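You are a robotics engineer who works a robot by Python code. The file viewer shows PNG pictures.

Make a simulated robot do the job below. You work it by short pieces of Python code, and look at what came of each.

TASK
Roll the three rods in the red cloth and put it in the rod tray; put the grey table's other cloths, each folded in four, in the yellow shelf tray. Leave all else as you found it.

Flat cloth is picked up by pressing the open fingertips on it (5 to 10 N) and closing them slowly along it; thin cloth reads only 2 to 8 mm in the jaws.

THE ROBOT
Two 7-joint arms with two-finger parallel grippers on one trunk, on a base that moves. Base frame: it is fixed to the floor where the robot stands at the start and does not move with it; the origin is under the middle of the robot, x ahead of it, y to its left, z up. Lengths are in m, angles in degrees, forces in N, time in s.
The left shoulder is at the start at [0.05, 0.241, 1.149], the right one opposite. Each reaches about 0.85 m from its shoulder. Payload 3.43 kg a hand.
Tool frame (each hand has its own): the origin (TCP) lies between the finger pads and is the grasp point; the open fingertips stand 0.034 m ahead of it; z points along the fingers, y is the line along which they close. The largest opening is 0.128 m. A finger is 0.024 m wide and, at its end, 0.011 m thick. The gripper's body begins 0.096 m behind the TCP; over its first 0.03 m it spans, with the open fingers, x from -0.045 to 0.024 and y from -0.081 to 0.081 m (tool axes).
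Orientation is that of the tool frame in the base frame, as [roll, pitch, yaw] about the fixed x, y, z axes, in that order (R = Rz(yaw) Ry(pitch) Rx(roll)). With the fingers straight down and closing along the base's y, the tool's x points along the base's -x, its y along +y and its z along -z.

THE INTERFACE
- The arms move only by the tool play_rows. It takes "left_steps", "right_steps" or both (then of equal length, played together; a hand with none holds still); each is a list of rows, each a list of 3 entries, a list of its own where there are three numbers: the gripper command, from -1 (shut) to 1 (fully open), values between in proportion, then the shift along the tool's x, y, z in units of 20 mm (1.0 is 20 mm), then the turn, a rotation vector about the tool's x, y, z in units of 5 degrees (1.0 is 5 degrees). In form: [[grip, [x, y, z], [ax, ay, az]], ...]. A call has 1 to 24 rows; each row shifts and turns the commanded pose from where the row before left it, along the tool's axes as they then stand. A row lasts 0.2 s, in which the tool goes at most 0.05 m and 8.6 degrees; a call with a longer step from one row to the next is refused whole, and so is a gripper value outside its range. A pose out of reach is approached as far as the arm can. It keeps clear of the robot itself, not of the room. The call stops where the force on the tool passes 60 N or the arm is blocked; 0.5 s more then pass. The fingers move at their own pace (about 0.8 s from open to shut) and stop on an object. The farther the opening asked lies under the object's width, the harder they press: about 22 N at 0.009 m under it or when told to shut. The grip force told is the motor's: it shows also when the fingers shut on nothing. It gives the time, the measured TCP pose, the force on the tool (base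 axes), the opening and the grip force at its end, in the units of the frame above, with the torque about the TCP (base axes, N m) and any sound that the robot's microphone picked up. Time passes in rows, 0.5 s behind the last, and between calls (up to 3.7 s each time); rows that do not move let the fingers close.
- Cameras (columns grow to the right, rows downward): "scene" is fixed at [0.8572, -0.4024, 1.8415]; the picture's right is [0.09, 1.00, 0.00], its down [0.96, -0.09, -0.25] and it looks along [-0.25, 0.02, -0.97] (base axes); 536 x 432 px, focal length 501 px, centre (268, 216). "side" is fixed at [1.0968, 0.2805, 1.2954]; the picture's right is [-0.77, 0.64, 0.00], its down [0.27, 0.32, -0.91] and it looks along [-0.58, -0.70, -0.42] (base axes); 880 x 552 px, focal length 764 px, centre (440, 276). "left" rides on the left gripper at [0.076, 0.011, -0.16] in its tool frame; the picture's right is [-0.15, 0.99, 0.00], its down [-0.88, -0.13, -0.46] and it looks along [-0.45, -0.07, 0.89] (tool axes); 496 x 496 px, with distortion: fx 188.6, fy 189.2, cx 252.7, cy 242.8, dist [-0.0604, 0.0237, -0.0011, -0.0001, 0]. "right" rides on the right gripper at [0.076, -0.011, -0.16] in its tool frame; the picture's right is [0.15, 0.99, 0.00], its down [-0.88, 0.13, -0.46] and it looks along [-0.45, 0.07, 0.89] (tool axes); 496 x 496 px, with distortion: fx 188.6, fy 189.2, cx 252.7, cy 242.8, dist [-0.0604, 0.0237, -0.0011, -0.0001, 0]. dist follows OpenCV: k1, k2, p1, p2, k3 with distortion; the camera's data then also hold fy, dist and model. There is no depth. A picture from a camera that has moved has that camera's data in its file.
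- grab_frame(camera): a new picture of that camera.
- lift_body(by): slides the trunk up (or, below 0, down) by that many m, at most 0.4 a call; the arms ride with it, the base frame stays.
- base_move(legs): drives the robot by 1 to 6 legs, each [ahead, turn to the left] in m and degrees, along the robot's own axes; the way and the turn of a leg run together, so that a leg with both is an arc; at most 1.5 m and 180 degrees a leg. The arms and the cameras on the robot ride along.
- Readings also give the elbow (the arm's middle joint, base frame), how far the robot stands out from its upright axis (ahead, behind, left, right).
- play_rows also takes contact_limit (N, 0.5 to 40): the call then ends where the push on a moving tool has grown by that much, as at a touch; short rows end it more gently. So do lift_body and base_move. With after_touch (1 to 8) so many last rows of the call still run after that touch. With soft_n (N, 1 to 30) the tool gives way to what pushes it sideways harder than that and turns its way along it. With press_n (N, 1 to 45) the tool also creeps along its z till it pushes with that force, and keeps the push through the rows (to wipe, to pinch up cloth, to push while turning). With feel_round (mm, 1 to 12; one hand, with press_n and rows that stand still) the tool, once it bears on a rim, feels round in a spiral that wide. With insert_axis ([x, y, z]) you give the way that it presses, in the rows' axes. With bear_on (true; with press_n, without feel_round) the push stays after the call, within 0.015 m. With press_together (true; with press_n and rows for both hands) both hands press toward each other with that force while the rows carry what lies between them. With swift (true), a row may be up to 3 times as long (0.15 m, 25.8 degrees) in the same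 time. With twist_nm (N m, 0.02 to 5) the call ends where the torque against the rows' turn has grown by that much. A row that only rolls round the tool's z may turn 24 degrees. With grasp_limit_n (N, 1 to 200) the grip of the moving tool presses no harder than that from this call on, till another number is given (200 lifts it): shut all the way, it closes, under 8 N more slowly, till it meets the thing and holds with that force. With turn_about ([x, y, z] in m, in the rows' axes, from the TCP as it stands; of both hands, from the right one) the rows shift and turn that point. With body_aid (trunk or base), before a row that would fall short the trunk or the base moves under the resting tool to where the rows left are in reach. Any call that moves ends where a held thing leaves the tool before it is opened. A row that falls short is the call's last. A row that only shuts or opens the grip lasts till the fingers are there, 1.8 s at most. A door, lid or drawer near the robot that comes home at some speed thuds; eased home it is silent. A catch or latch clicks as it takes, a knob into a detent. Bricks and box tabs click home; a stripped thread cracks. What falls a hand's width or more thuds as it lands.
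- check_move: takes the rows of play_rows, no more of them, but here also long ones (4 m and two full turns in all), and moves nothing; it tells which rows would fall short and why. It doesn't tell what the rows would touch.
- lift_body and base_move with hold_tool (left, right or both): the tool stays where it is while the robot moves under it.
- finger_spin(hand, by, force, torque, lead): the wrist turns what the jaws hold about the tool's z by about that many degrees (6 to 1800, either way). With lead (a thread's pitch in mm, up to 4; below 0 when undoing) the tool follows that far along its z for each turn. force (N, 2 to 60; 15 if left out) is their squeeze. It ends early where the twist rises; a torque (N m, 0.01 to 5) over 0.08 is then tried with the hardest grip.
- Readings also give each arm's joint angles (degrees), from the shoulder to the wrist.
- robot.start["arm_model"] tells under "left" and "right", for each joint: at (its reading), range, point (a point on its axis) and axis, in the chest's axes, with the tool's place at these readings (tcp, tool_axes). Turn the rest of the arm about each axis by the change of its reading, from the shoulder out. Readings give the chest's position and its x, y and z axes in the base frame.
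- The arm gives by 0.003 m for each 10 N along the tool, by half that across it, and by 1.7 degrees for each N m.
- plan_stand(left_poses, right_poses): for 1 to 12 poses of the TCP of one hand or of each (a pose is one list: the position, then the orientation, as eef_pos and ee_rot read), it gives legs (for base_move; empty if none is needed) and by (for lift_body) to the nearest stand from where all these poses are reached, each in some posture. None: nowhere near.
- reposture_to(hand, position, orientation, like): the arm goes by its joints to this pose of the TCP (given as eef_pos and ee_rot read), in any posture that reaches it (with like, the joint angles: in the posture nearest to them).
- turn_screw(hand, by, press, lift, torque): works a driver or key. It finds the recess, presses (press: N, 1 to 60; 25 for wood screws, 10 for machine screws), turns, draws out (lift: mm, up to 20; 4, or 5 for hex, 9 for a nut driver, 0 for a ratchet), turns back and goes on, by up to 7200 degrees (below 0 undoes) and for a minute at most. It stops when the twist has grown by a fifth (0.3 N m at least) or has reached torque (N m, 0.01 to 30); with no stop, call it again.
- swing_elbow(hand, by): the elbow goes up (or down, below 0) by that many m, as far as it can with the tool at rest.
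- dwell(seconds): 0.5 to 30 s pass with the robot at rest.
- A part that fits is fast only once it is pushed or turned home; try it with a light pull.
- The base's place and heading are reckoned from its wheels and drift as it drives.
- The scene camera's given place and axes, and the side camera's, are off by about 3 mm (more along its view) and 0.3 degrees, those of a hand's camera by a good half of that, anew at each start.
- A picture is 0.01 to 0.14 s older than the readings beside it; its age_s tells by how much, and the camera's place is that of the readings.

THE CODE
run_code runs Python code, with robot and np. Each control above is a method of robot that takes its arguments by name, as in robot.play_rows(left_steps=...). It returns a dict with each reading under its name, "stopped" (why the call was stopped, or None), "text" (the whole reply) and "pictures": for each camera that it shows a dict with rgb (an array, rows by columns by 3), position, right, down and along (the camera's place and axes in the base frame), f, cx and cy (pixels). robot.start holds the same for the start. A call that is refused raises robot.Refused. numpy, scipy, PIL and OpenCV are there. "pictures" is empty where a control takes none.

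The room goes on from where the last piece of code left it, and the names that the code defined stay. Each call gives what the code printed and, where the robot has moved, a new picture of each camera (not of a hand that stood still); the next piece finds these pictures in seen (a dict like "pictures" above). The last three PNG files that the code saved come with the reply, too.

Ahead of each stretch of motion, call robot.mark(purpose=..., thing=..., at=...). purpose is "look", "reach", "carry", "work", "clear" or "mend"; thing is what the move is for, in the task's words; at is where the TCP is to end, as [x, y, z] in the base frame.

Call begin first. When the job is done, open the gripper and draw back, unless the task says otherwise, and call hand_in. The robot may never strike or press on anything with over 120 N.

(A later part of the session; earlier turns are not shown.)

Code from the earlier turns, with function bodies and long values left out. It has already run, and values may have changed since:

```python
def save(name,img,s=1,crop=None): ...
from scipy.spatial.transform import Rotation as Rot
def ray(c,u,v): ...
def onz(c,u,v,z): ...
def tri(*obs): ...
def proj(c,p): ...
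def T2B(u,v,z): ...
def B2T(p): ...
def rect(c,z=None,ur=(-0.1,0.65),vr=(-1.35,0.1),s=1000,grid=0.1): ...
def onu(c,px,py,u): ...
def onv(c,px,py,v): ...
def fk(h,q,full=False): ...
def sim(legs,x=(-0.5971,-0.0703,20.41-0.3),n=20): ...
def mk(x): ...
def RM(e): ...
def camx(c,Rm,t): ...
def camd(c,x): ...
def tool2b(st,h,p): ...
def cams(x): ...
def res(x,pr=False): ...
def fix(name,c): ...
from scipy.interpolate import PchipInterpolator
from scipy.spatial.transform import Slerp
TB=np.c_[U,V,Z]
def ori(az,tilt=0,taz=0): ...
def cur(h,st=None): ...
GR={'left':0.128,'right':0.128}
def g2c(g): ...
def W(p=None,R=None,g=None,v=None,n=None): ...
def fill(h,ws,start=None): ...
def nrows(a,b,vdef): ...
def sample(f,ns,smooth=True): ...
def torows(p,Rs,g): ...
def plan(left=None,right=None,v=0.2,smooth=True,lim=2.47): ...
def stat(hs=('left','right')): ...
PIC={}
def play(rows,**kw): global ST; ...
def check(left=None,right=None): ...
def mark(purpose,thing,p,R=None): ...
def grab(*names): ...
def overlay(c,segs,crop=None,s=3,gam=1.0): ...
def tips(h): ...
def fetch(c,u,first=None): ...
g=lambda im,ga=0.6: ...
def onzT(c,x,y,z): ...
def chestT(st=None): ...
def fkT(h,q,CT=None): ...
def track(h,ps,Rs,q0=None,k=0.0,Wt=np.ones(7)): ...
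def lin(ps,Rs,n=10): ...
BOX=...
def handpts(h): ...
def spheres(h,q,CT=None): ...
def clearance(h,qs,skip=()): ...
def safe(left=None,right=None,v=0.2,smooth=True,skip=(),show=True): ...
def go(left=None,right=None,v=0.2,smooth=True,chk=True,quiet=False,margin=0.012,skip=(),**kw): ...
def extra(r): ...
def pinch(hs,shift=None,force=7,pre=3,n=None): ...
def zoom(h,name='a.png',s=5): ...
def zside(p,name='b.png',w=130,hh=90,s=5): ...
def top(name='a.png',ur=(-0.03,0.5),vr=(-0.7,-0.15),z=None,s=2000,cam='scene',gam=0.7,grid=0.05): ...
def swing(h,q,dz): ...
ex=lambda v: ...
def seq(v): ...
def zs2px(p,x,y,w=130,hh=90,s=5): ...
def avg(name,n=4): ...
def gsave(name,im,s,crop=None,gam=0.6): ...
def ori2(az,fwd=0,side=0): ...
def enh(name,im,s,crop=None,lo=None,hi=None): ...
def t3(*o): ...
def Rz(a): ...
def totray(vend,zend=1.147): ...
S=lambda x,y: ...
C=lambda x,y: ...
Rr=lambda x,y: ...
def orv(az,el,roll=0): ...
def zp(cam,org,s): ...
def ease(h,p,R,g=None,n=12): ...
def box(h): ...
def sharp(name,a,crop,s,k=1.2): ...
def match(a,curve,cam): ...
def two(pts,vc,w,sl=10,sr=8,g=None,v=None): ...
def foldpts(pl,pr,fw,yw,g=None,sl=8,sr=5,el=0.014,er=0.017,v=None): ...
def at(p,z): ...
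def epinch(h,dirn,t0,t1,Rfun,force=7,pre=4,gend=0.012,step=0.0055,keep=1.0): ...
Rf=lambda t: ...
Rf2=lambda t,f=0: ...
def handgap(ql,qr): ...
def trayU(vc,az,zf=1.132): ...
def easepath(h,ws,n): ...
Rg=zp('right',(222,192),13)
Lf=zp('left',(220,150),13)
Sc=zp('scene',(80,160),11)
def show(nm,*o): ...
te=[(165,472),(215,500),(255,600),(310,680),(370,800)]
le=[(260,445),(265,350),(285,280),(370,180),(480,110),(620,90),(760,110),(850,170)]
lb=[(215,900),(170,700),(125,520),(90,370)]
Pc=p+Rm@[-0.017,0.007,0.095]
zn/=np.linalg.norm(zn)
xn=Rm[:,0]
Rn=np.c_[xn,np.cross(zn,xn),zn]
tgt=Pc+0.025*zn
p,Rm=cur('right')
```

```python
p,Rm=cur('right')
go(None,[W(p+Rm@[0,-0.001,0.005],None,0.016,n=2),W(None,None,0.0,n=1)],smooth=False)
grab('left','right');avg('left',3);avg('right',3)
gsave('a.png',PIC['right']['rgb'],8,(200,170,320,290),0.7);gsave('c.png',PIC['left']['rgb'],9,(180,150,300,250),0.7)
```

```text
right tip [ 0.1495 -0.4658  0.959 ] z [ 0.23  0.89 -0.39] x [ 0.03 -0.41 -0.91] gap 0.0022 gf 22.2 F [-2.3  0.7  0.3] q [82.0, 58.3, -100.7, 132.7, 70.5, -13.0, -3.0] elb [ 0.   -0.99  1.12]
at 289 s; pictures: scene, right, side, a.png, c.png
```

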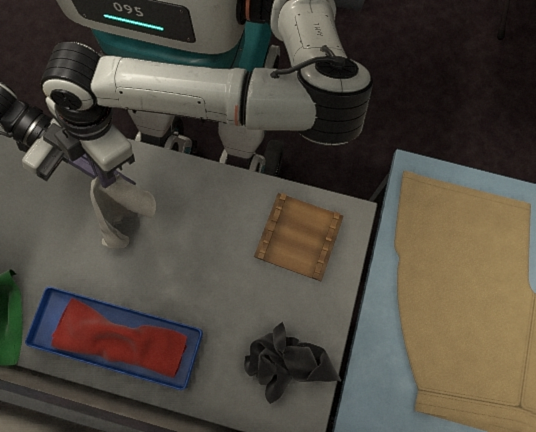

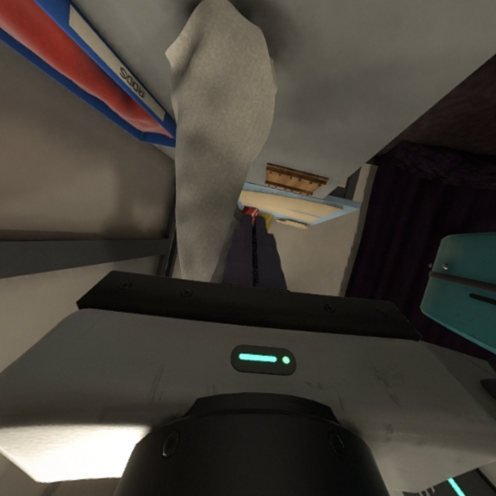

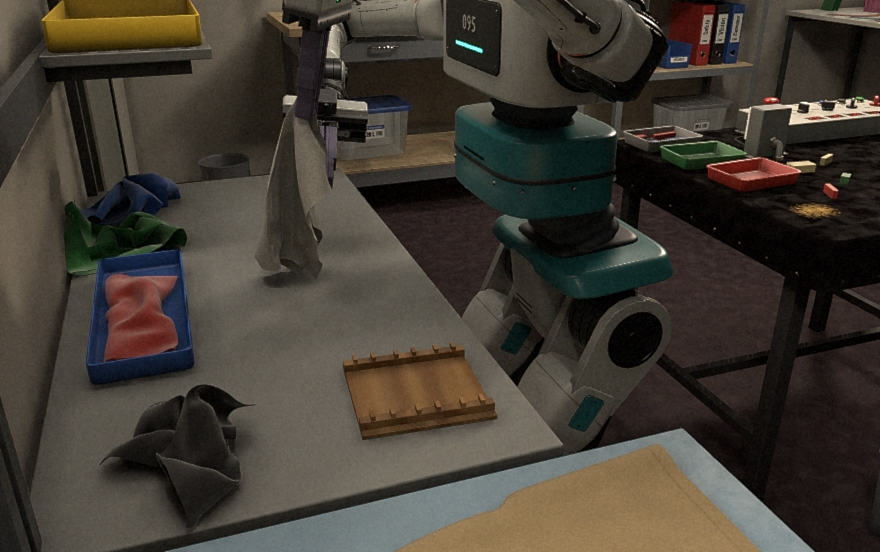

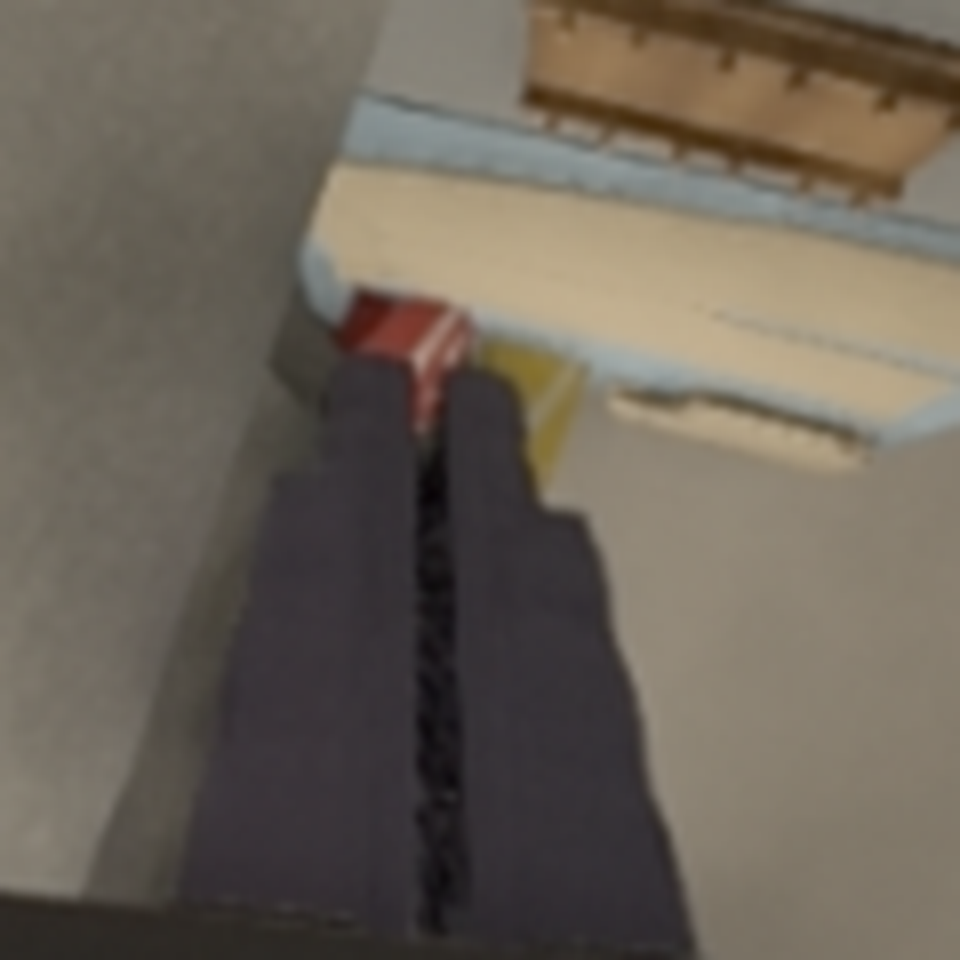

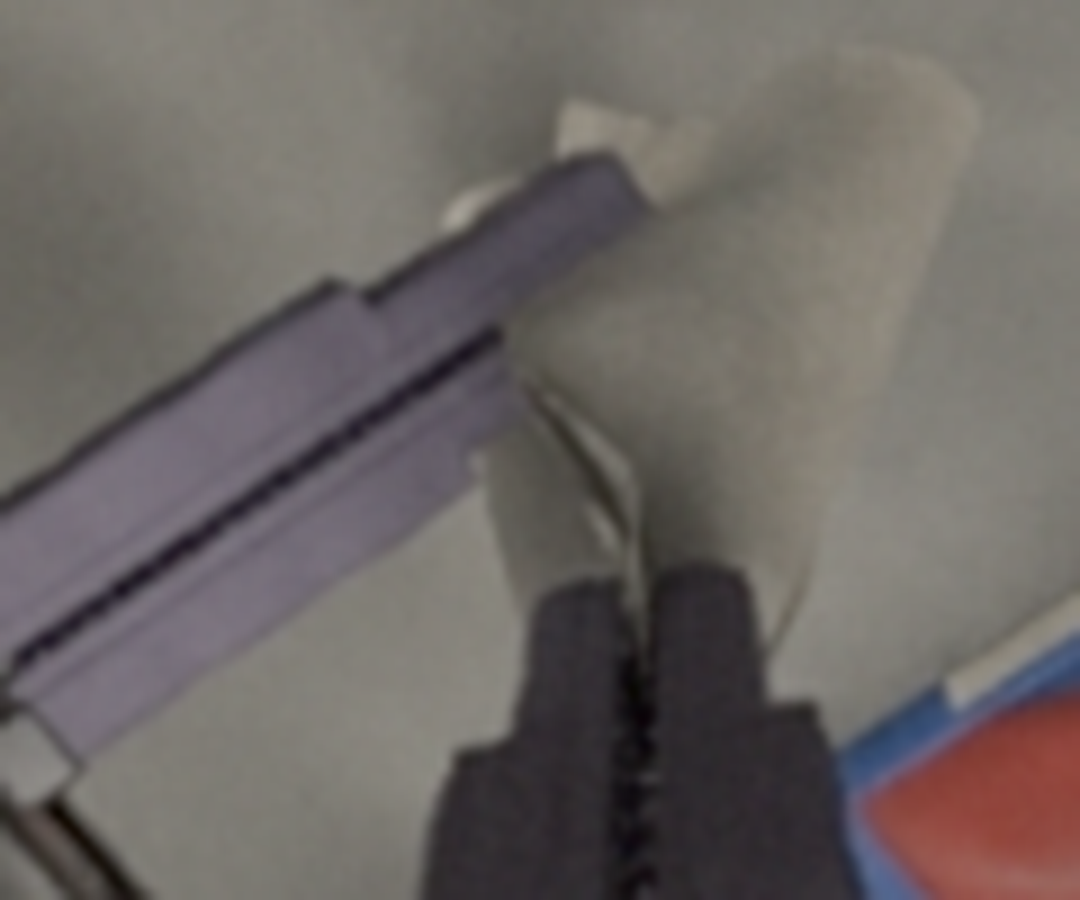

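```python
def pair(u,vc,z,f,sl=-42,sr=8,w=0.10,yw=0,fr=None,g=None,v=None):
    e=Rz(yw)@np.array([0,1.,0]);c=np.array([u,vc,z])
    return W(c+e*w/2,Rz(yw)@ori2(-90,f,sl),g,v),W(c-e*w/2,Rz(yw)@ori2(-90,f if fr is None else fr,sr),g,v)
def pairs(lst): 
    x=[pair(*a[:-1],**a[-1]) if isinstance(a[-1],dict) else pair(*a) for a in lst];return [a for a,b in x],[b for a,b in x]
pl,Rl=cur('left');pr,Rr_=cur('right')
def unwind(pl0,pl1,Rl0,Rl1,pr0,Rr0,Rr1,w,n=24):
    s=np.arange(1,n+1)/n;s=np.clip(s-np.sin(2*np.pi*s)/(2*np.pi)*0.75,0,1);d0=pr0-pl0;d1=np.array([0,-w,0]);L=[];Rw=[]
    sl=Slerp([0,1],Rot.from_matrix([Rl0,Rl1]));sr=Slerp([0,1],Rot.from_matrix([Rr0,Rr1]))
    ax=np.cross(d0,d1);ang=np.arctan2(np.linalg.norm(ax),d0@d1);ax/=np.linalg.norm(ax)
    for a in s:
        P=pl0+(pl1-pl0)*a;d=Rot.from_rotvec(ax*ang*a).apply(d0/np.linalg.norm(d0))*(np.linalg.norm(d0)*(1-a)+w*a-0.008*np.sin(np.pi*a))
        L.append(W(P,sl(a).as_matrix(),n=1));Rw.append(W(P+d,sr(a).as_matrix(),n=1))
    return L,Rw
L0,R0=unwind(pl,np.array([0.15,-0.47,1.10]),Rl,ori2(-90,0,-42),pr,Rr_,ori2(-90,0,8),0.10,n=26)
safe(L0,R0,smooth=False);rows,SM=plan(L0,R0,smooth=False);print(len(rows['left']),handgap(track('left',*SM['left'][:2],k=0.006),track('right',*SM['right'][:2],k=0.006)))
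def trayP(vc,zf=1.132):
    return pairs([(0.15,(vc-0.52)/2,1.27,25),(0.20,vc+0.02,1.43,55),(0.29,vc,1.45,66),(0.325,vc,zf+0.26,64),(0.37,vc,zf+0.21,60),(0.44,vc,zf+0.125,56),(0.385,vc,zf+0.07,44),(0.36,vc,zf+0.02,30)])
for vc in (-0.735,-0.80,-0.87):
    L1,R1=trayP(vc);print('vc',vc);safe([L0[12],L0[-1]]+L1,[R0[12],R0[-1]]+R1);check([L0[12],L0[-1]]+L1,[R0[12],R0[-1]]+R1)
```

```text
left 28 rows; end q [120.  49. -97. 113. -46.  60. -31.] elbow [ 0.   -0.03  1.26] {}
right 28 rows; end q [119.  32. -84. 102. 121. -97. -14.] elbow [ 0.06 -0.88  1.28] {'shelf': (0.055, 16, 'hand'), 'yfront': (0.059, 20, 'hand'), 'yleft': (0.059, 20, 'hand')}
28 [0.123 0.123 0.122 0.121 0.121 0.12  0.119 0.118 0.117 0.113 0.109 0.107 0.107 0.107 0.108 0.109 0.111 0.114 0.118 0.123 0.127 0.13  0.133 0.134 0.133 0.132
 0.13  0.129 0.128]
vc -0.735
left 41 rows; end q [115.   3. -96.  64. -65.  47. -42.] elbow [ 0.1  -0.26  1.28] {'yfront': (0.055, 40, 'hand'), 'yleft': (0.055, 40, 'hand')}
right 41 rows; end q [112.  52. -78.  86.  91. -91. -56.] elbow [ 0.01 -0.97  1.23] {'shelf': (0.054, 9, 'hand'), 'yfront': (0.059, 40, 'hand')}
every row is in reach
vc -0.8
left 42 rows; end q [114. -10. -95.  49. -64.  49. -43.] elbow [ 0.09 -0.33  1.27] {'shelf': (0.055, 41, 'hand'), 'yfront': (0.015, 41, 'hand'), 'yleft': (0.015, 41, 'hand')}
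right 42 rows; end q [111.  57. -77.  81.  91. -92. -66.] elbow [-0.01 -0.99  1.22] {'shelf': (0.054, 9, 'hand'), 'yfront': (0.059, 41, 'hand')}
every row is in reach
vc -0.87
left 43 rows; end q [ 133.  -23. -147.   35. -156.  -43.  107.] elbow [ 0.04 -0.38  1.33] {'wall': (0.04, 38, 'hand'), 'table': (0.046, 41, 'hand'), 'rail2': (0.013, 38, 'hand')}
right 43 rows; end q [113.  61. -78.  72.  93. -92. -78.] elbow [-0.02 -1.    1.22] {'shelf': (0.054, 9, 'hand'), 'yfront': (0.059, 42, 'hand')}
left hand would fall short: row 5, 6, 7, 8, 9, 10 (row 5: the arm would meet the robot's body; short by 0.092 m and 11.0 degrees; no clear posture reaches the last pose from here; it does with the tool turned by [-15.0, -3.0, 1.0] degrees about the base axes; with body_aid the robot looks for a place from which the rows are in reach)
at 289 s; pictures: scene, side
```

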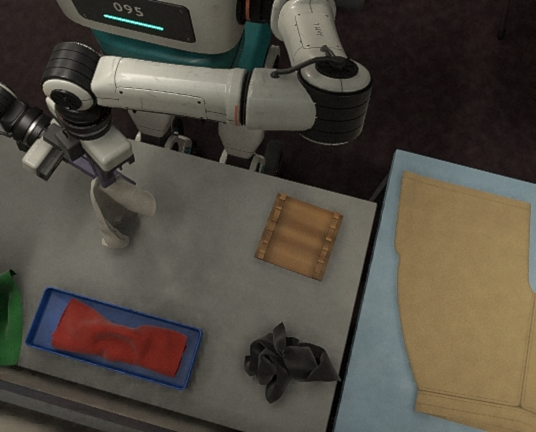

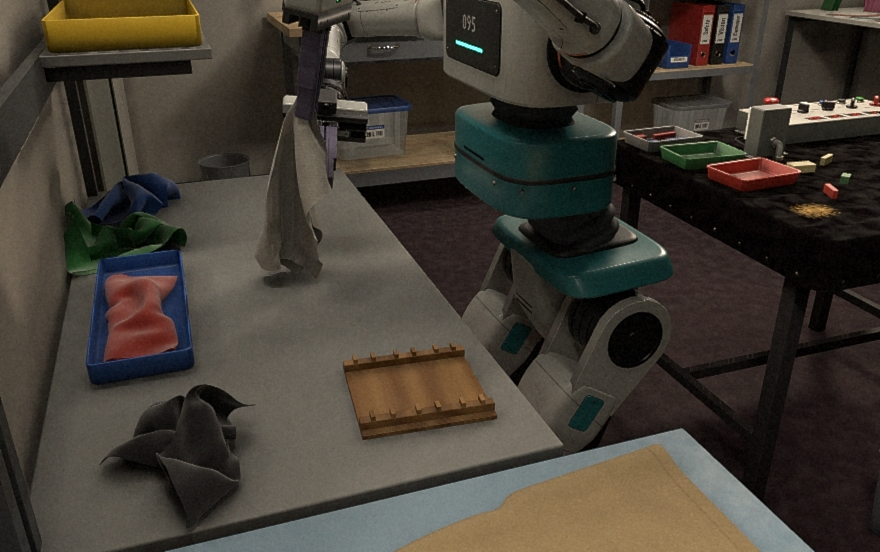

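```python
mark('carry','white cloth',R0[-1]['p'],R0[-1]['R'])
go(L0,R0,smooth=False)
robot.dwell(seconds=1.5);grab('left','right','side','scene')
gsave('a.png',PIC['left']['rgb'],6,(180,130,330,300),0.7);gsave('b.png',PIC['side']['rgb'],4.5,(230,40,410,290),0.7);gsave('c.png',PIC['right']['rgb'],6,(170,110,340,260),0.7)
```

```text
left tip [ 0.1497 -0.4713  1.1009] z [ 0.   -0.67 -0.74] x [ 0.   -0.74  0.67] gap 0.0025 gf 5.4 F [-2.4 -2.2  2.5] q [127.0, 48.5, -105.4, 113.5, -40.2, 56.0, -34.9] elb [-0.01 -0.03  1.28]
right tip [ 0.1501 -0.57    1.0999] z [-0.    0.14 -0.99] x [-0.   -0.99 -0.14] gap 0.0022 gf 22.1 F [ 0.2  4.1 -1.4] q [127.4, 32.0, -95.0, 101.9, 126.7, -90.5, -18.0] elb [ 0.04 -0.88  1.31]
at 297 s; pictures: scene, right, left, side, a.png, b.png, c.png
```

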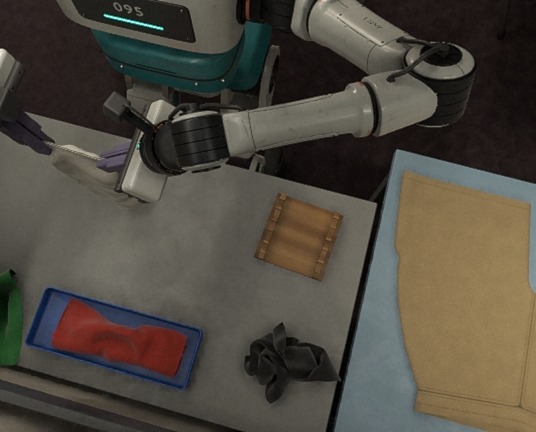

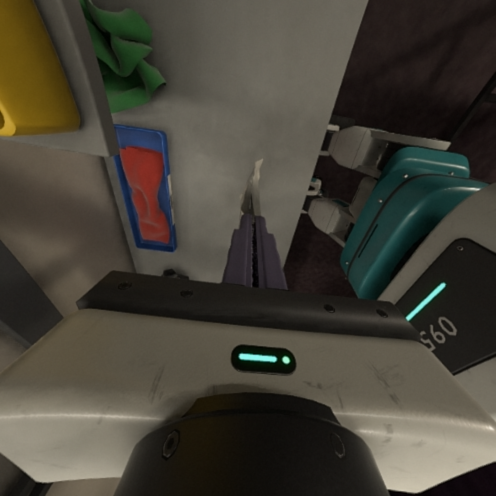

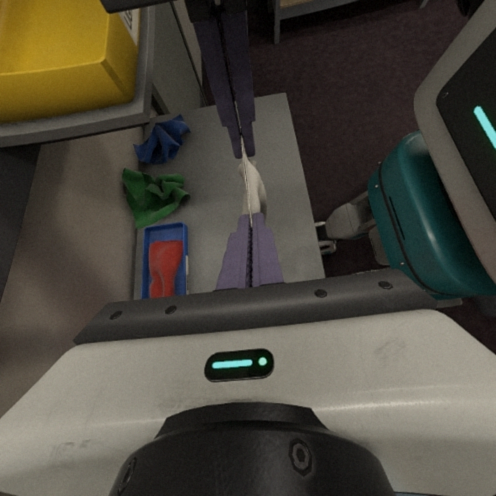

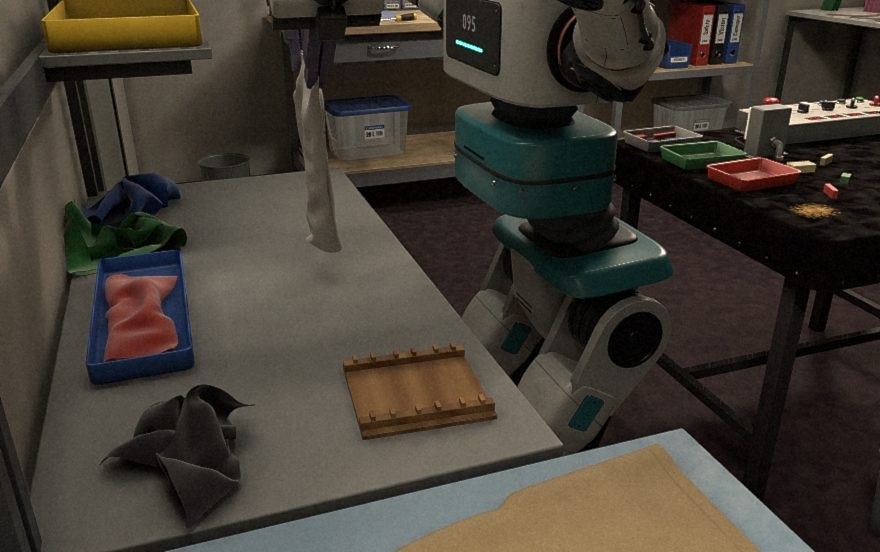

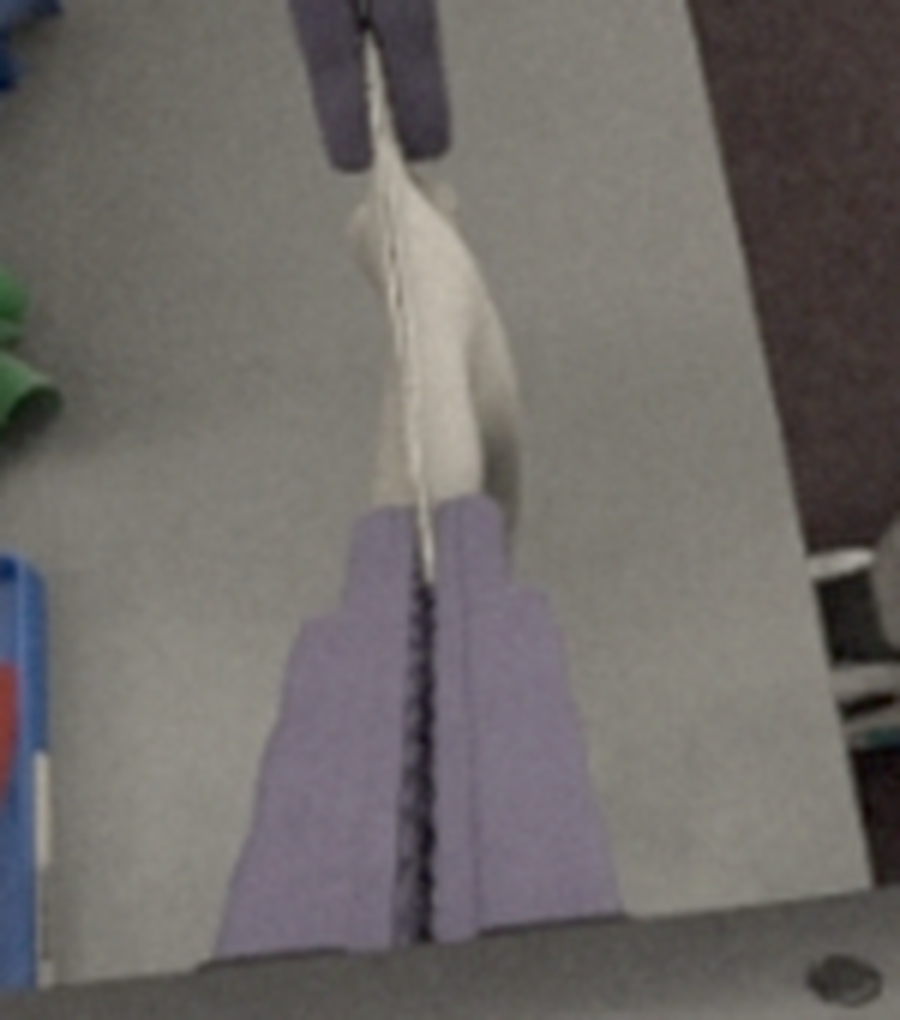

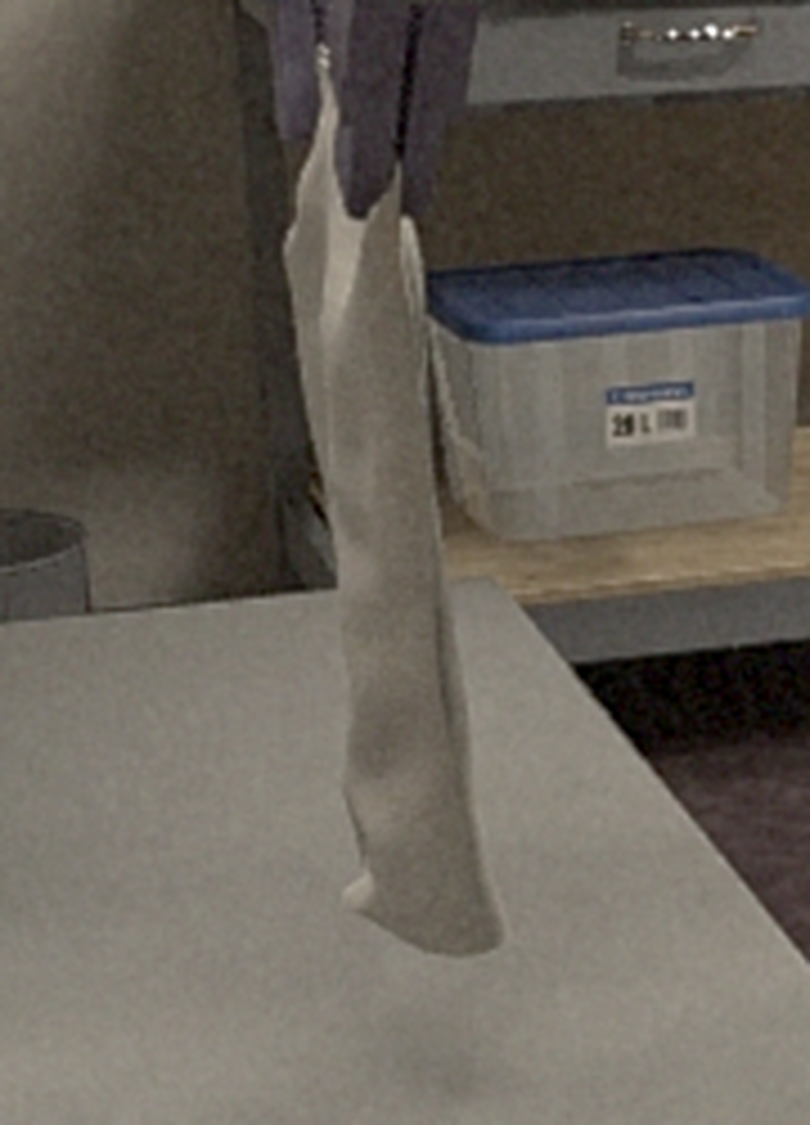

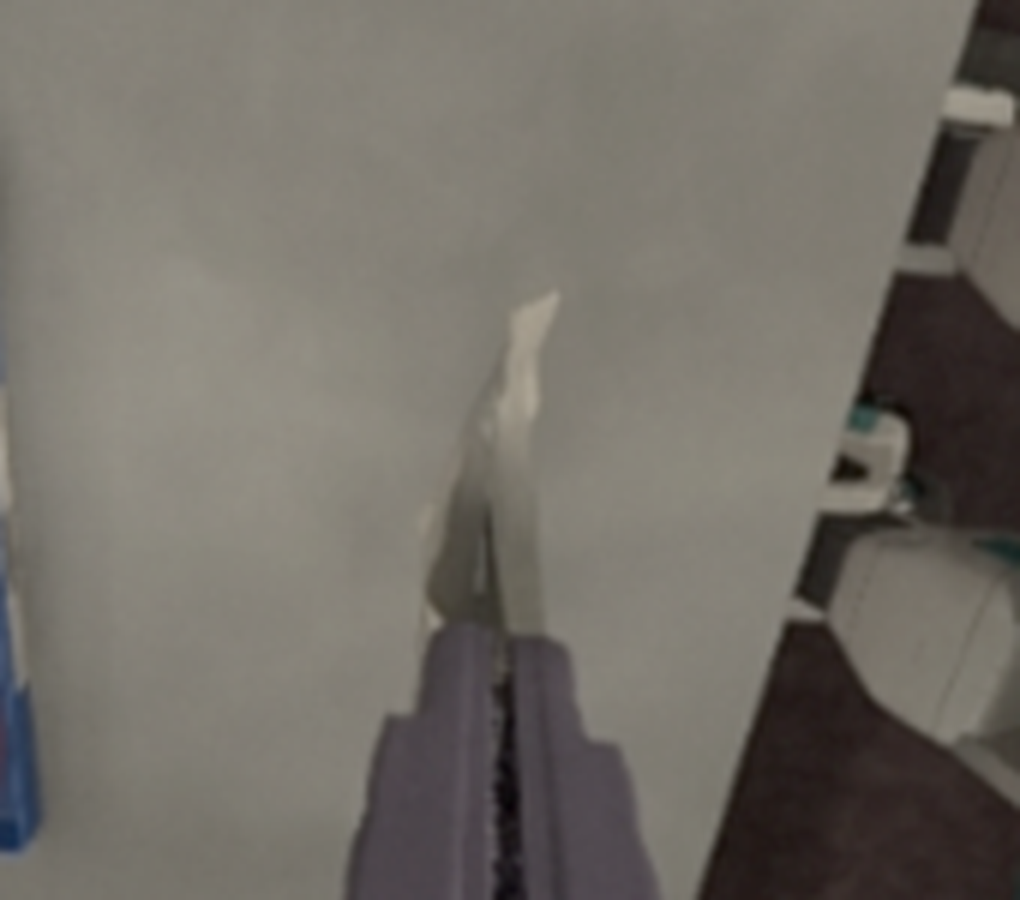

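```python
print(B2T(onv(PIC['side'],230+470/4.5,40+955/4.5,-0.46)) if False else '')
o,d=ray(PIC['side'],230+470/4.5,40+955/4.5);o=B2T(o);d=TB.T@d;print('bottom',o+d*(-0.46-o[1])/d[1])
def trayP(vc,zf=1.132,sl=-42,fs=(66,64,60,56,44,30),ue=0.36,sr=8):
    k=dict(sl=sl,w=0.096,sr=sr)
    return pairs([(0.15,-0.58,1.27,25,dict(w=0.096)),(0.20,-0.66,1.43,52,dict(w=0.096)),(0.29,vc+0.03,1.46,fs[0],k),(0.325,vc,zf+0.26,fs[1],k),(0.37,vc,zf+0.21,fs[2],k),(0.44,vc,zf+0.125,fs[3],k),(0.385,vc,zf+0.07,fs[4],k),(ue,vc,zf+0.02,fs[5],k)])
for vc,sl,fs in [(-0.83,-42,(66,64,60,56,44,30)),(-0.83,-50,(60,58,56,54,38,22)),(-0.85,-50,(60,58,56,56,38,22)),(-0.85,-55,(56,54,54,54,34,15)),(-0.87,-56,(54,52,54,58,36,15)),(-0.87,-62,(50,48,52,56,30,10))]:
    L1,R1=trayP(vc,sl=sl,fs=fs);print('vc',vc,sl);safe(L1,R1);check(L1,R1)
```

```text
bottom [ 0.1413 -0.46    0.8511]
vc -0.83 -42
left 26 rows; end q [113. -18. -92.  38. -65.  51. -46.] elbow [ 0.08 -0.37  1.26] {'shelf': (0.055, 25, 'hand'), 'wall': (0.059, 21, 'hand'), 'yfront': (0.015, 25, 'hand'), 'yleft': (0.021, 25, 'hand'), 'rail2': (0.032, 21, 'hand')}
right 26 rows; end q [116.  60. -83.  78.  94. -90. -71.] elbow [-0.02 -0.99  1.23] {'yfront': (0.059, 25, 'hand')}
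left hand would fall short: row 4, 5, 6, 7, 8 (row 4: the arm would meet the robot's body; short by 0.019 m and 0.0 degrees; no clear posture reaches the last pose from here; it does with the base 0.3 m ahead and 0.0 to the left; with body_aid the robot looks for a place from which the rows are in reach)
vc -0.83 -50
left 28 rows; end q [110. -18. -95.  31. -47.  53. -57.] elbow [ 0.09 -0.37  1.25] {'shelf': (0.053, 27, 'hand'), 'wall': (0.047, 21, 'hand'), 'yfront': (0.009, 27, 'hand'), 'yleft': (0.009, 27, 'hand'), 'rail2': (0.02, 21, 'hand')}
right 28 rows; end q [116.  52. -83.  66.  96. -98. -75.] elbow [ 0.01 -0.97  1.24] {}
left hand would fall short: row 4, 5, 6, 7, 8 (row 4: the arm would meet the robot's body; short by 0.015 m and 0.0 degrees; the last pose is in reach with the trunk moved by 0.05 m; with body_aid the robot looks for a place from which the rows are in reach)
vc -0.85 -50
left 28 rows; end q [ 112.  -23. -109.   18.  152.  -55.  116.] elbow [ 0.08 -0.39  1.25] {'wall': (0.042, 22, 'hand'), 'yfront': (0.009, 27, 'hand'), 'yleft': (0.014, 27, 'hand'), 'rail2': (0.015, 22, 'hand')}
right 28 rows; end q [116.  53. -83.  63.  95. -99. -78.] elbow [ 0.01 -0.97  1.24] {}
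left hand would fall short: row 3, 4, 5, 6, 7, 8 (row 3: the arm would meet the robot's body; short by 0.006 m and 0.0 degrees; no clear posture reaches the last pose from here; it does with the base 0.3 m ahead and 0.0 to the left; it does with the tool turned by [-14.0, -2.0, 3.0] degrees about the base axes; with body_aid the robot looks for a place from which the rows are in reach)
vc -0.85 -55
left 28 rows; end q [106. -23. -55.   4. -75.  65. -67.] elbow [ 0.08 -0.39  1.24] {'wall': (0.046, 22, 'hand'), 'yfront': (0.013, 26, 'hand'), 'yleft': (0.014, 26, 'hand'), 'rail2': (0.019, 22, 'hand')}
right 28 rows; end q [ 117.   45.  -84.   49.   95. -105.  -83.] elbow [ 0.03 -0.94  1.26] {}
left hand would fall short: row 3, 4, 5, 6, 7, 8 (row 3: the arm would meet the robot's body; short by 0.009 m and 1.0 degrees; no clear posture reaches the last pose from here; it does with the base 0.3 m ahead and 0.0 to the left; it does with the tool turned by [-28.0, -2.0, 11.0] degrees about the base axes; with body_aid the robot looks for a place from which the rows are in reach)
vc -0.87 -56
left 28 rows; end q [ -66.  -23. -147.    2. -164. -115.  172.] elbow [-0.45 -0.39  1.05] {'rail2': (0.033, 20, 'hand')}
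right 28 rows; end q [ 117.   45.  -84.   45.   94. -106.  -87.] elbow [ 0.03 -0.94  1.26] {}
left hand would fall short: row 3, 4, 5, 6, 7, 8 (row 3: the arm would meet the robot's body; short by 0.029 m and 2.0 degrees; no clear posture reaches the last pose from here; it does with the base 0.3 m ahead and 0.0 to the left; it does with the tool turned by [-28.0, -2.0, 11.0] degrees about the base axes; with body_aid the robot looks for a place from which the rows are in reach)
vc -0.87 -62
left 29 rows; end q [ -66.  -23. -147.    2. -164. -115.  172.] elbow [-0.45 -0.39  1.05] {'rail2': (0.059, 19, 'hand')}
right 29 rows; end q [ 117.   37.  -85.   30.   92. -110.  -93.] elbow [ 0.06 -0.9   1.27] {}
left hand would fall short: row 3, 4, 5, 6, 7, 8 (row 3: the arm would meet the robot's body; short by 0.029 m and 3.0 degrees; no clear posture reaches the last pose from here; it does with the base 0.3 m ahead and 0.0 to the left; it does with the tool turned by [-26.0, 0.0, 15.0] degrees about the base axes; with body_aid the robot looks for a place from which the rows are in reach)
at 297 s; pictures: scene, side
```

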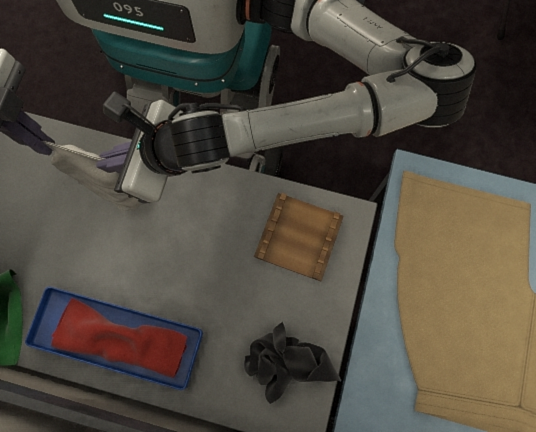

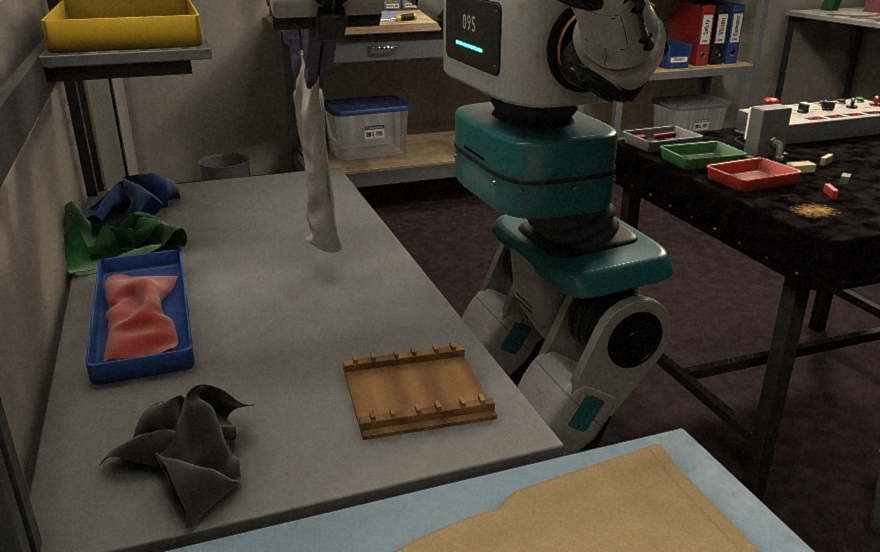

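```python
def fingerpts(p,R,g):
    o=[]
    for z in np.arange(0,0.131,0.005):
        t=0.011 if z<0.035 else 0.017
        for sy in (-1,1):
            for y in (g/2,g/2+t/2,g/2+t):
                for x in (-0.012,-0.006,0,0.006,0.012): o.append((x,sy*y,-z))
    return p+np.array(o)@R.T
def fclear(left=None,right=None,names=('yfront','yback','yleft','yright','shelf','table','wall'),smooth=True,v=0.2):
    rows,SM=plan(left,right,v,smooth);out={}
    for h,(P,Rs,G) in SM.items():
        best={}
        for i in range(1,len(P)):
            X=fingerpts(P[i],Rs[i],G[i])
            for n in names:
                lo,hi=map(np.array,BOX[n]);d=np.linalg.norm(np.maximum(0,np.maximum(lo-X,X-hi)),axis=1).min()
                if d<0.03 and (n not in best or d<best[n][0]): best[n]=(round(float(d),4),i)
        out[h]=best
    print('fingers',out);return out
def K(sl,sr=8,w=0.096,**k): return dict(sl=sl,sr=sr,w=w,**k)
vc=-0.745;zf=1.131
up=[(0.15,-0.58,1.27,25,K(-42)),(0.19,-0.68,1.42,50,K(-42)),(0.28,vc+0.008,1.46,62,K(-42)),(0.322,vc,1.44,64,K(-42))]
lay=[(0.325,vc,zf+0.265,62,K(-42)),(0.335,vc,zf+0.245,61,K(-42)),(0.378,vc,zf+0.215,58,K(-40)),(0.42,vc,zf+0.168,55,K(-38)),(0.447,vc,zf+0.125,52,K(-36))]
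back=[(0.415,vc,zf+0.098,46,K(-32,10)),(0.38,vc,zf+0.068,40,K(-27,13)),(0.362,vc,zf+0.04,35,K(-23,15)),(0.358,vc,zf+0.022,32,K(-22,16)),(0.355,vc,zf+0.024,32,K(-22,16,g=0.02))]
L1,R1=pairs(up+lay+back);safe(L1,R1);check(L1,R1);fclear(L1,R1)
rows,SM=plan(L1,R1);print(handgap(track('left',*SM['left'][:2],k=0.006),track('right',*SM['right'][:2],k=0.006)))
```

```text
left 29 rows; end q [ 126.  -14. -104.   48.  -65.   62.  -34.] elbow [ 0.06 -0.35  1.32] {'yfront': (0.049, 27, 'hand'), 'yleft': (0.049, 27, 'hand')}
right 29 rows; end q [112.  58. -79.  86.  98. -85. -62.] elbow [-0.01 -0.99  1.22] {'yfront': (0.053, 27, 'hand')}
every row is in reach
fingers {'left': {'yleft': (0.0138, 29), 'yfront': (0.0185, 29), 'shelf': (0.0131, 29)}, 'right': {'yfront': (0.0185, 29), 'shelf': (0.0141, 29)}}
[0.128 0.127 0.126 0.126 0.125 0.124 0.124 0.124 0.124 0.124 0.124 0.124 0.124 0.124 0.124 0.124 0.124 0.124 0.121 0.118 0.114 0.111 0.107 0.104 0.096 0.092
 0.088 0.08  0.08  0.08 ]
at 297 s; pictures: scene, side
```

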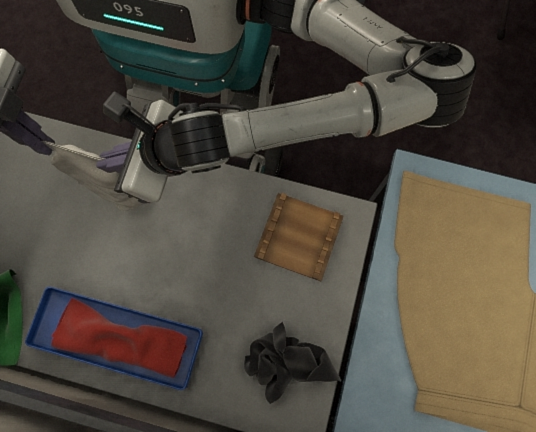

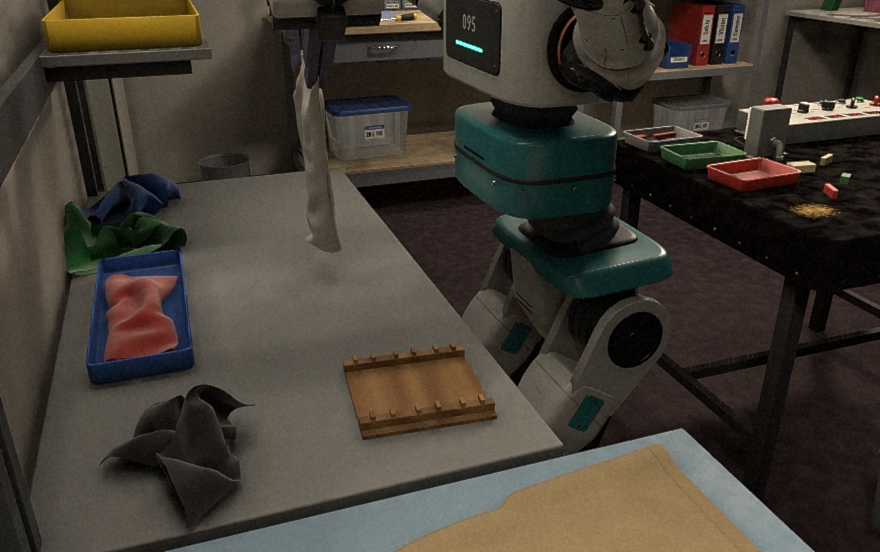

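```python
def parnow():
    (pl,Rl),(pr,Rr)=cur('left'),cur('right');c=(pl+pr)/2;d=pl-pr;yw=np.degrees(np.arctan2(-d[0],d[1]))
    def fs(R):
        z=Rz(-yw)@R[:,2];return np.degrees(np.arctan2(z[0],-z[2])),np.degrees(np.arcsin(z[1]))
    (fl,sl),(fr,sr)=fs(Rl),fs(Rr)
    return np.array([c[0],c[1],c[2],(fl+fr)/2,sl,sr,np.linalg.norm(d[:2]),yw,GR['left']])
def easepair(lst,n,start=None,e=0.75):
    P=[parnow() if start is None else start]
    for a in lst:
        k=a[-1];P.append([a[0],a[1],a[2],a[3],k['sl'],k['sr'],k['w'],k.get('yw',0),k.get('g',P[-1][8])])
    P=np.array(P,float);d=np.maximum(np.linalg.norm(np.diff(P[:,:3],axis=0),axis=1),0.002*np.abs(np.diff(P[:,3:6],axis=0)).max(1))+1e-4;k=np.r_[0,np.cumsum(d)]/d.sum();k[-1]=1
    s=np.arange(1,n+1)/n;s=np.clip(s-np.sin(2*np.pi*s)/(2*np.pi)*e,0,1);Q=PchipInterpolator(k,P)(s) if len(P)>2 else P[0]+(P[1]-P[0])*s[:,None]
    L=[];Rw=[]
    for q in Q:
        a,b=pair(q[0],q[1],q[2],q[3],q[4],q[5],q[6],q[7],g=float(q[8]));a['n']=b['n']=1;L.append(a);Rw.append(b)
    return L,Rw
print(parnow())
L,Rw=easepair([(0.15,-0.59,1.27,25,K(-42)),(0.185,-0.68,1.41,50,K(-42)),(0.25,vc+0.008,1.46,60,K(-42)),(0.308,vc,1.452,62,K(-42))],24)
safe(L,Rw,smooth=False);mark('carry','white cloth',(0.358,vc-0.048,zf+0.022),ori2(-90,32,16))
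go(L,Rw,smooth=False)
robot.dwell(seconds=1.5);grab('left','right','side')
gsave('a.png',PIC['left']['rgb'],3,(150,60,496,360),0.7);gsave('c.png',PIC['right']['rgb'],3,(150,60,496,360),0.7)
```

```text
[  0.1499  -0.5207   1.1004  -0.0671 -42.4      7.9004   0.0987   0.2477   0.    ]
left 24 rows; end q [142.  -3. -91.  50. -66.  51. -49.] elbow [ 0.01 -0.29  1.39] {}
right 24 rows; end q [140.  47. -74.  76.  87. -92. -62.] elbow [-0.03 -0.95  1.32] {}
left tip [ 0.3068 -0.6986  1.4505] z [ 0.65 -0.67 -0.35] x [-0.59 -0.74  0.31] gap 0.0025 gf 4.9 F [ 0.4 -1.8  0.6] q [144.2, -3.4, -95.1, 49.9, -60.6, 49.9, -51.3] elb [-0.   -0.29  1.4 ]
right tip [ 0.3087 -0.7945  1.451 ] z [ 0.87  0.14 -0.47] x [ 0.12 -0.99 -0.07] gap 0.0022 gf 22.3 F [-0.6  1.7 -0.3] q [146.0, 48.6, -84.0, 76.7, 92.2, -87.0, -61.6] elb [-0.05 -0.96  1.33]
at 304 s; pictures: scene, right, left, side, a.png, c.png
```

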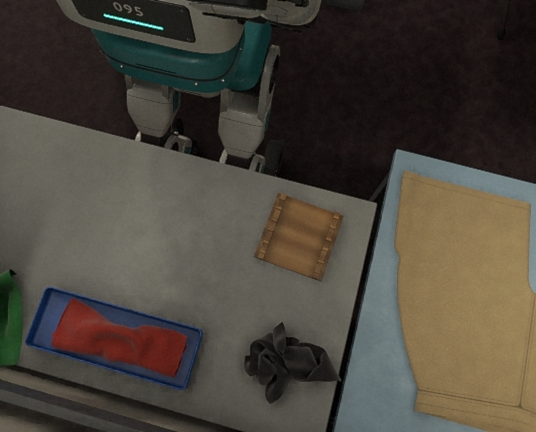

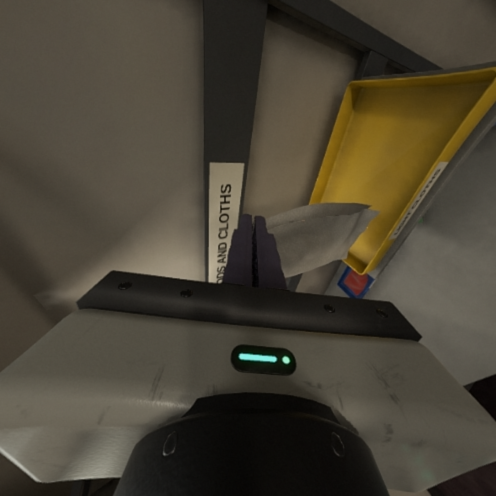

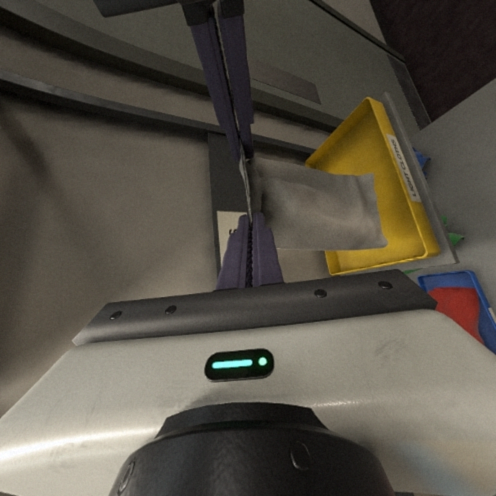

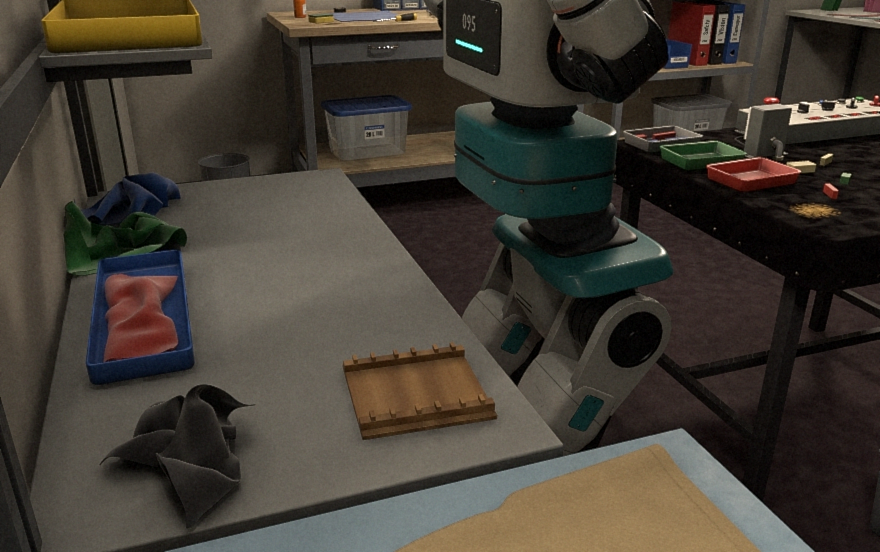

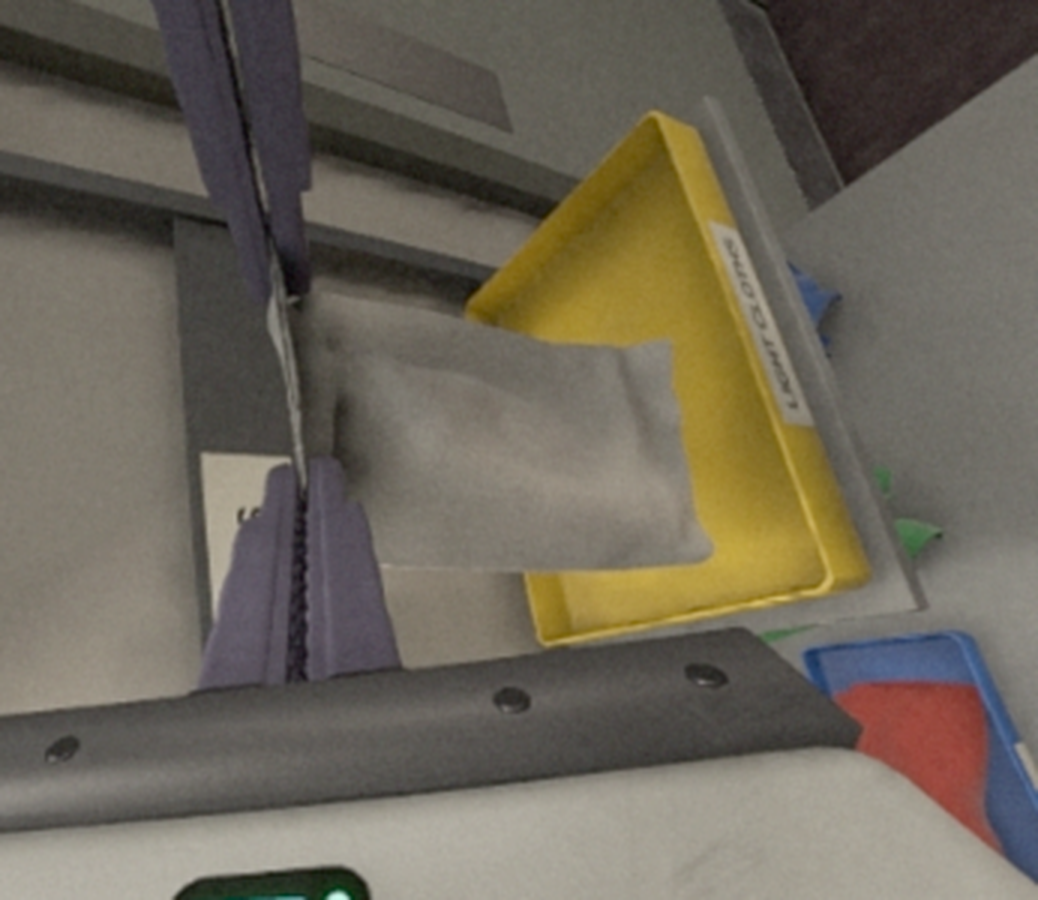

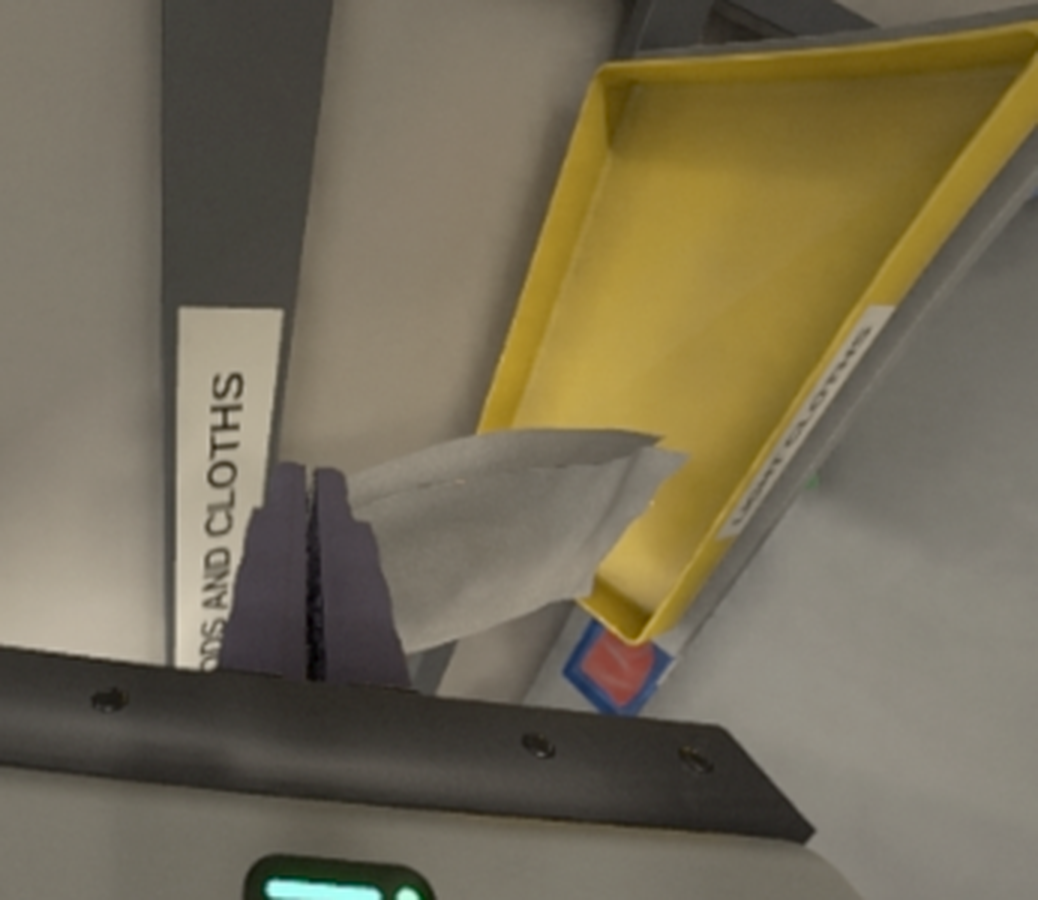

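```python
Lf=zp('left',(150,60),3);Rg=zp('right',(150,60),3)
print('open near',t3(Lf(672,340),Rg(688,455)),'open far',t3(Lf(672,340),Rg(665,437)),'spine',t3(Lf(712,552),Rg(585,595)))
print('tray FL',t3(Lf(830,588),Rg(640,642)),'BR',t3(Lf(468,312),Rg(600,68)),'FR',t3(Lf(655,115),Rg(1035,28)))
```

```text
open near (array([ 0.2983, -0.796 ,  1.2164]), np.float64(0.0009)) open far (array([ 0.3081, -0.7993,  1.2132]), np.float64(0.0081)) spine (array([ 0.3184, -0.6768,  1.2046]), np.float64(0.0004))
tray FL (array([ 0.2869, -0.6483,  1.1645]), np.float64(0.0013)) BR (array([ 0.4957, -0.976 ,  1.1636]), np.float64(0.0003)) FR (array([ 0.2896, -0.9754,  1.167 ]), np.float64(0.0022))
at 304 s; pictures: none, as the robot has not moved
```

```python
avg('left',5);avg('right',5);avg('side',5)
sharp('a.png',PIC['left']['rgb'],(290,85,470,285),5,0.6);sharp('b.png',PIC['right']['rgb'],(300,65,496,290),4.5,0.6);sharp('c.png',PIC['side']['rgb'],(30,0,225,85),6,0.6)
```

```text
at 304 s; pictures: a.png, b.png, c.png
```

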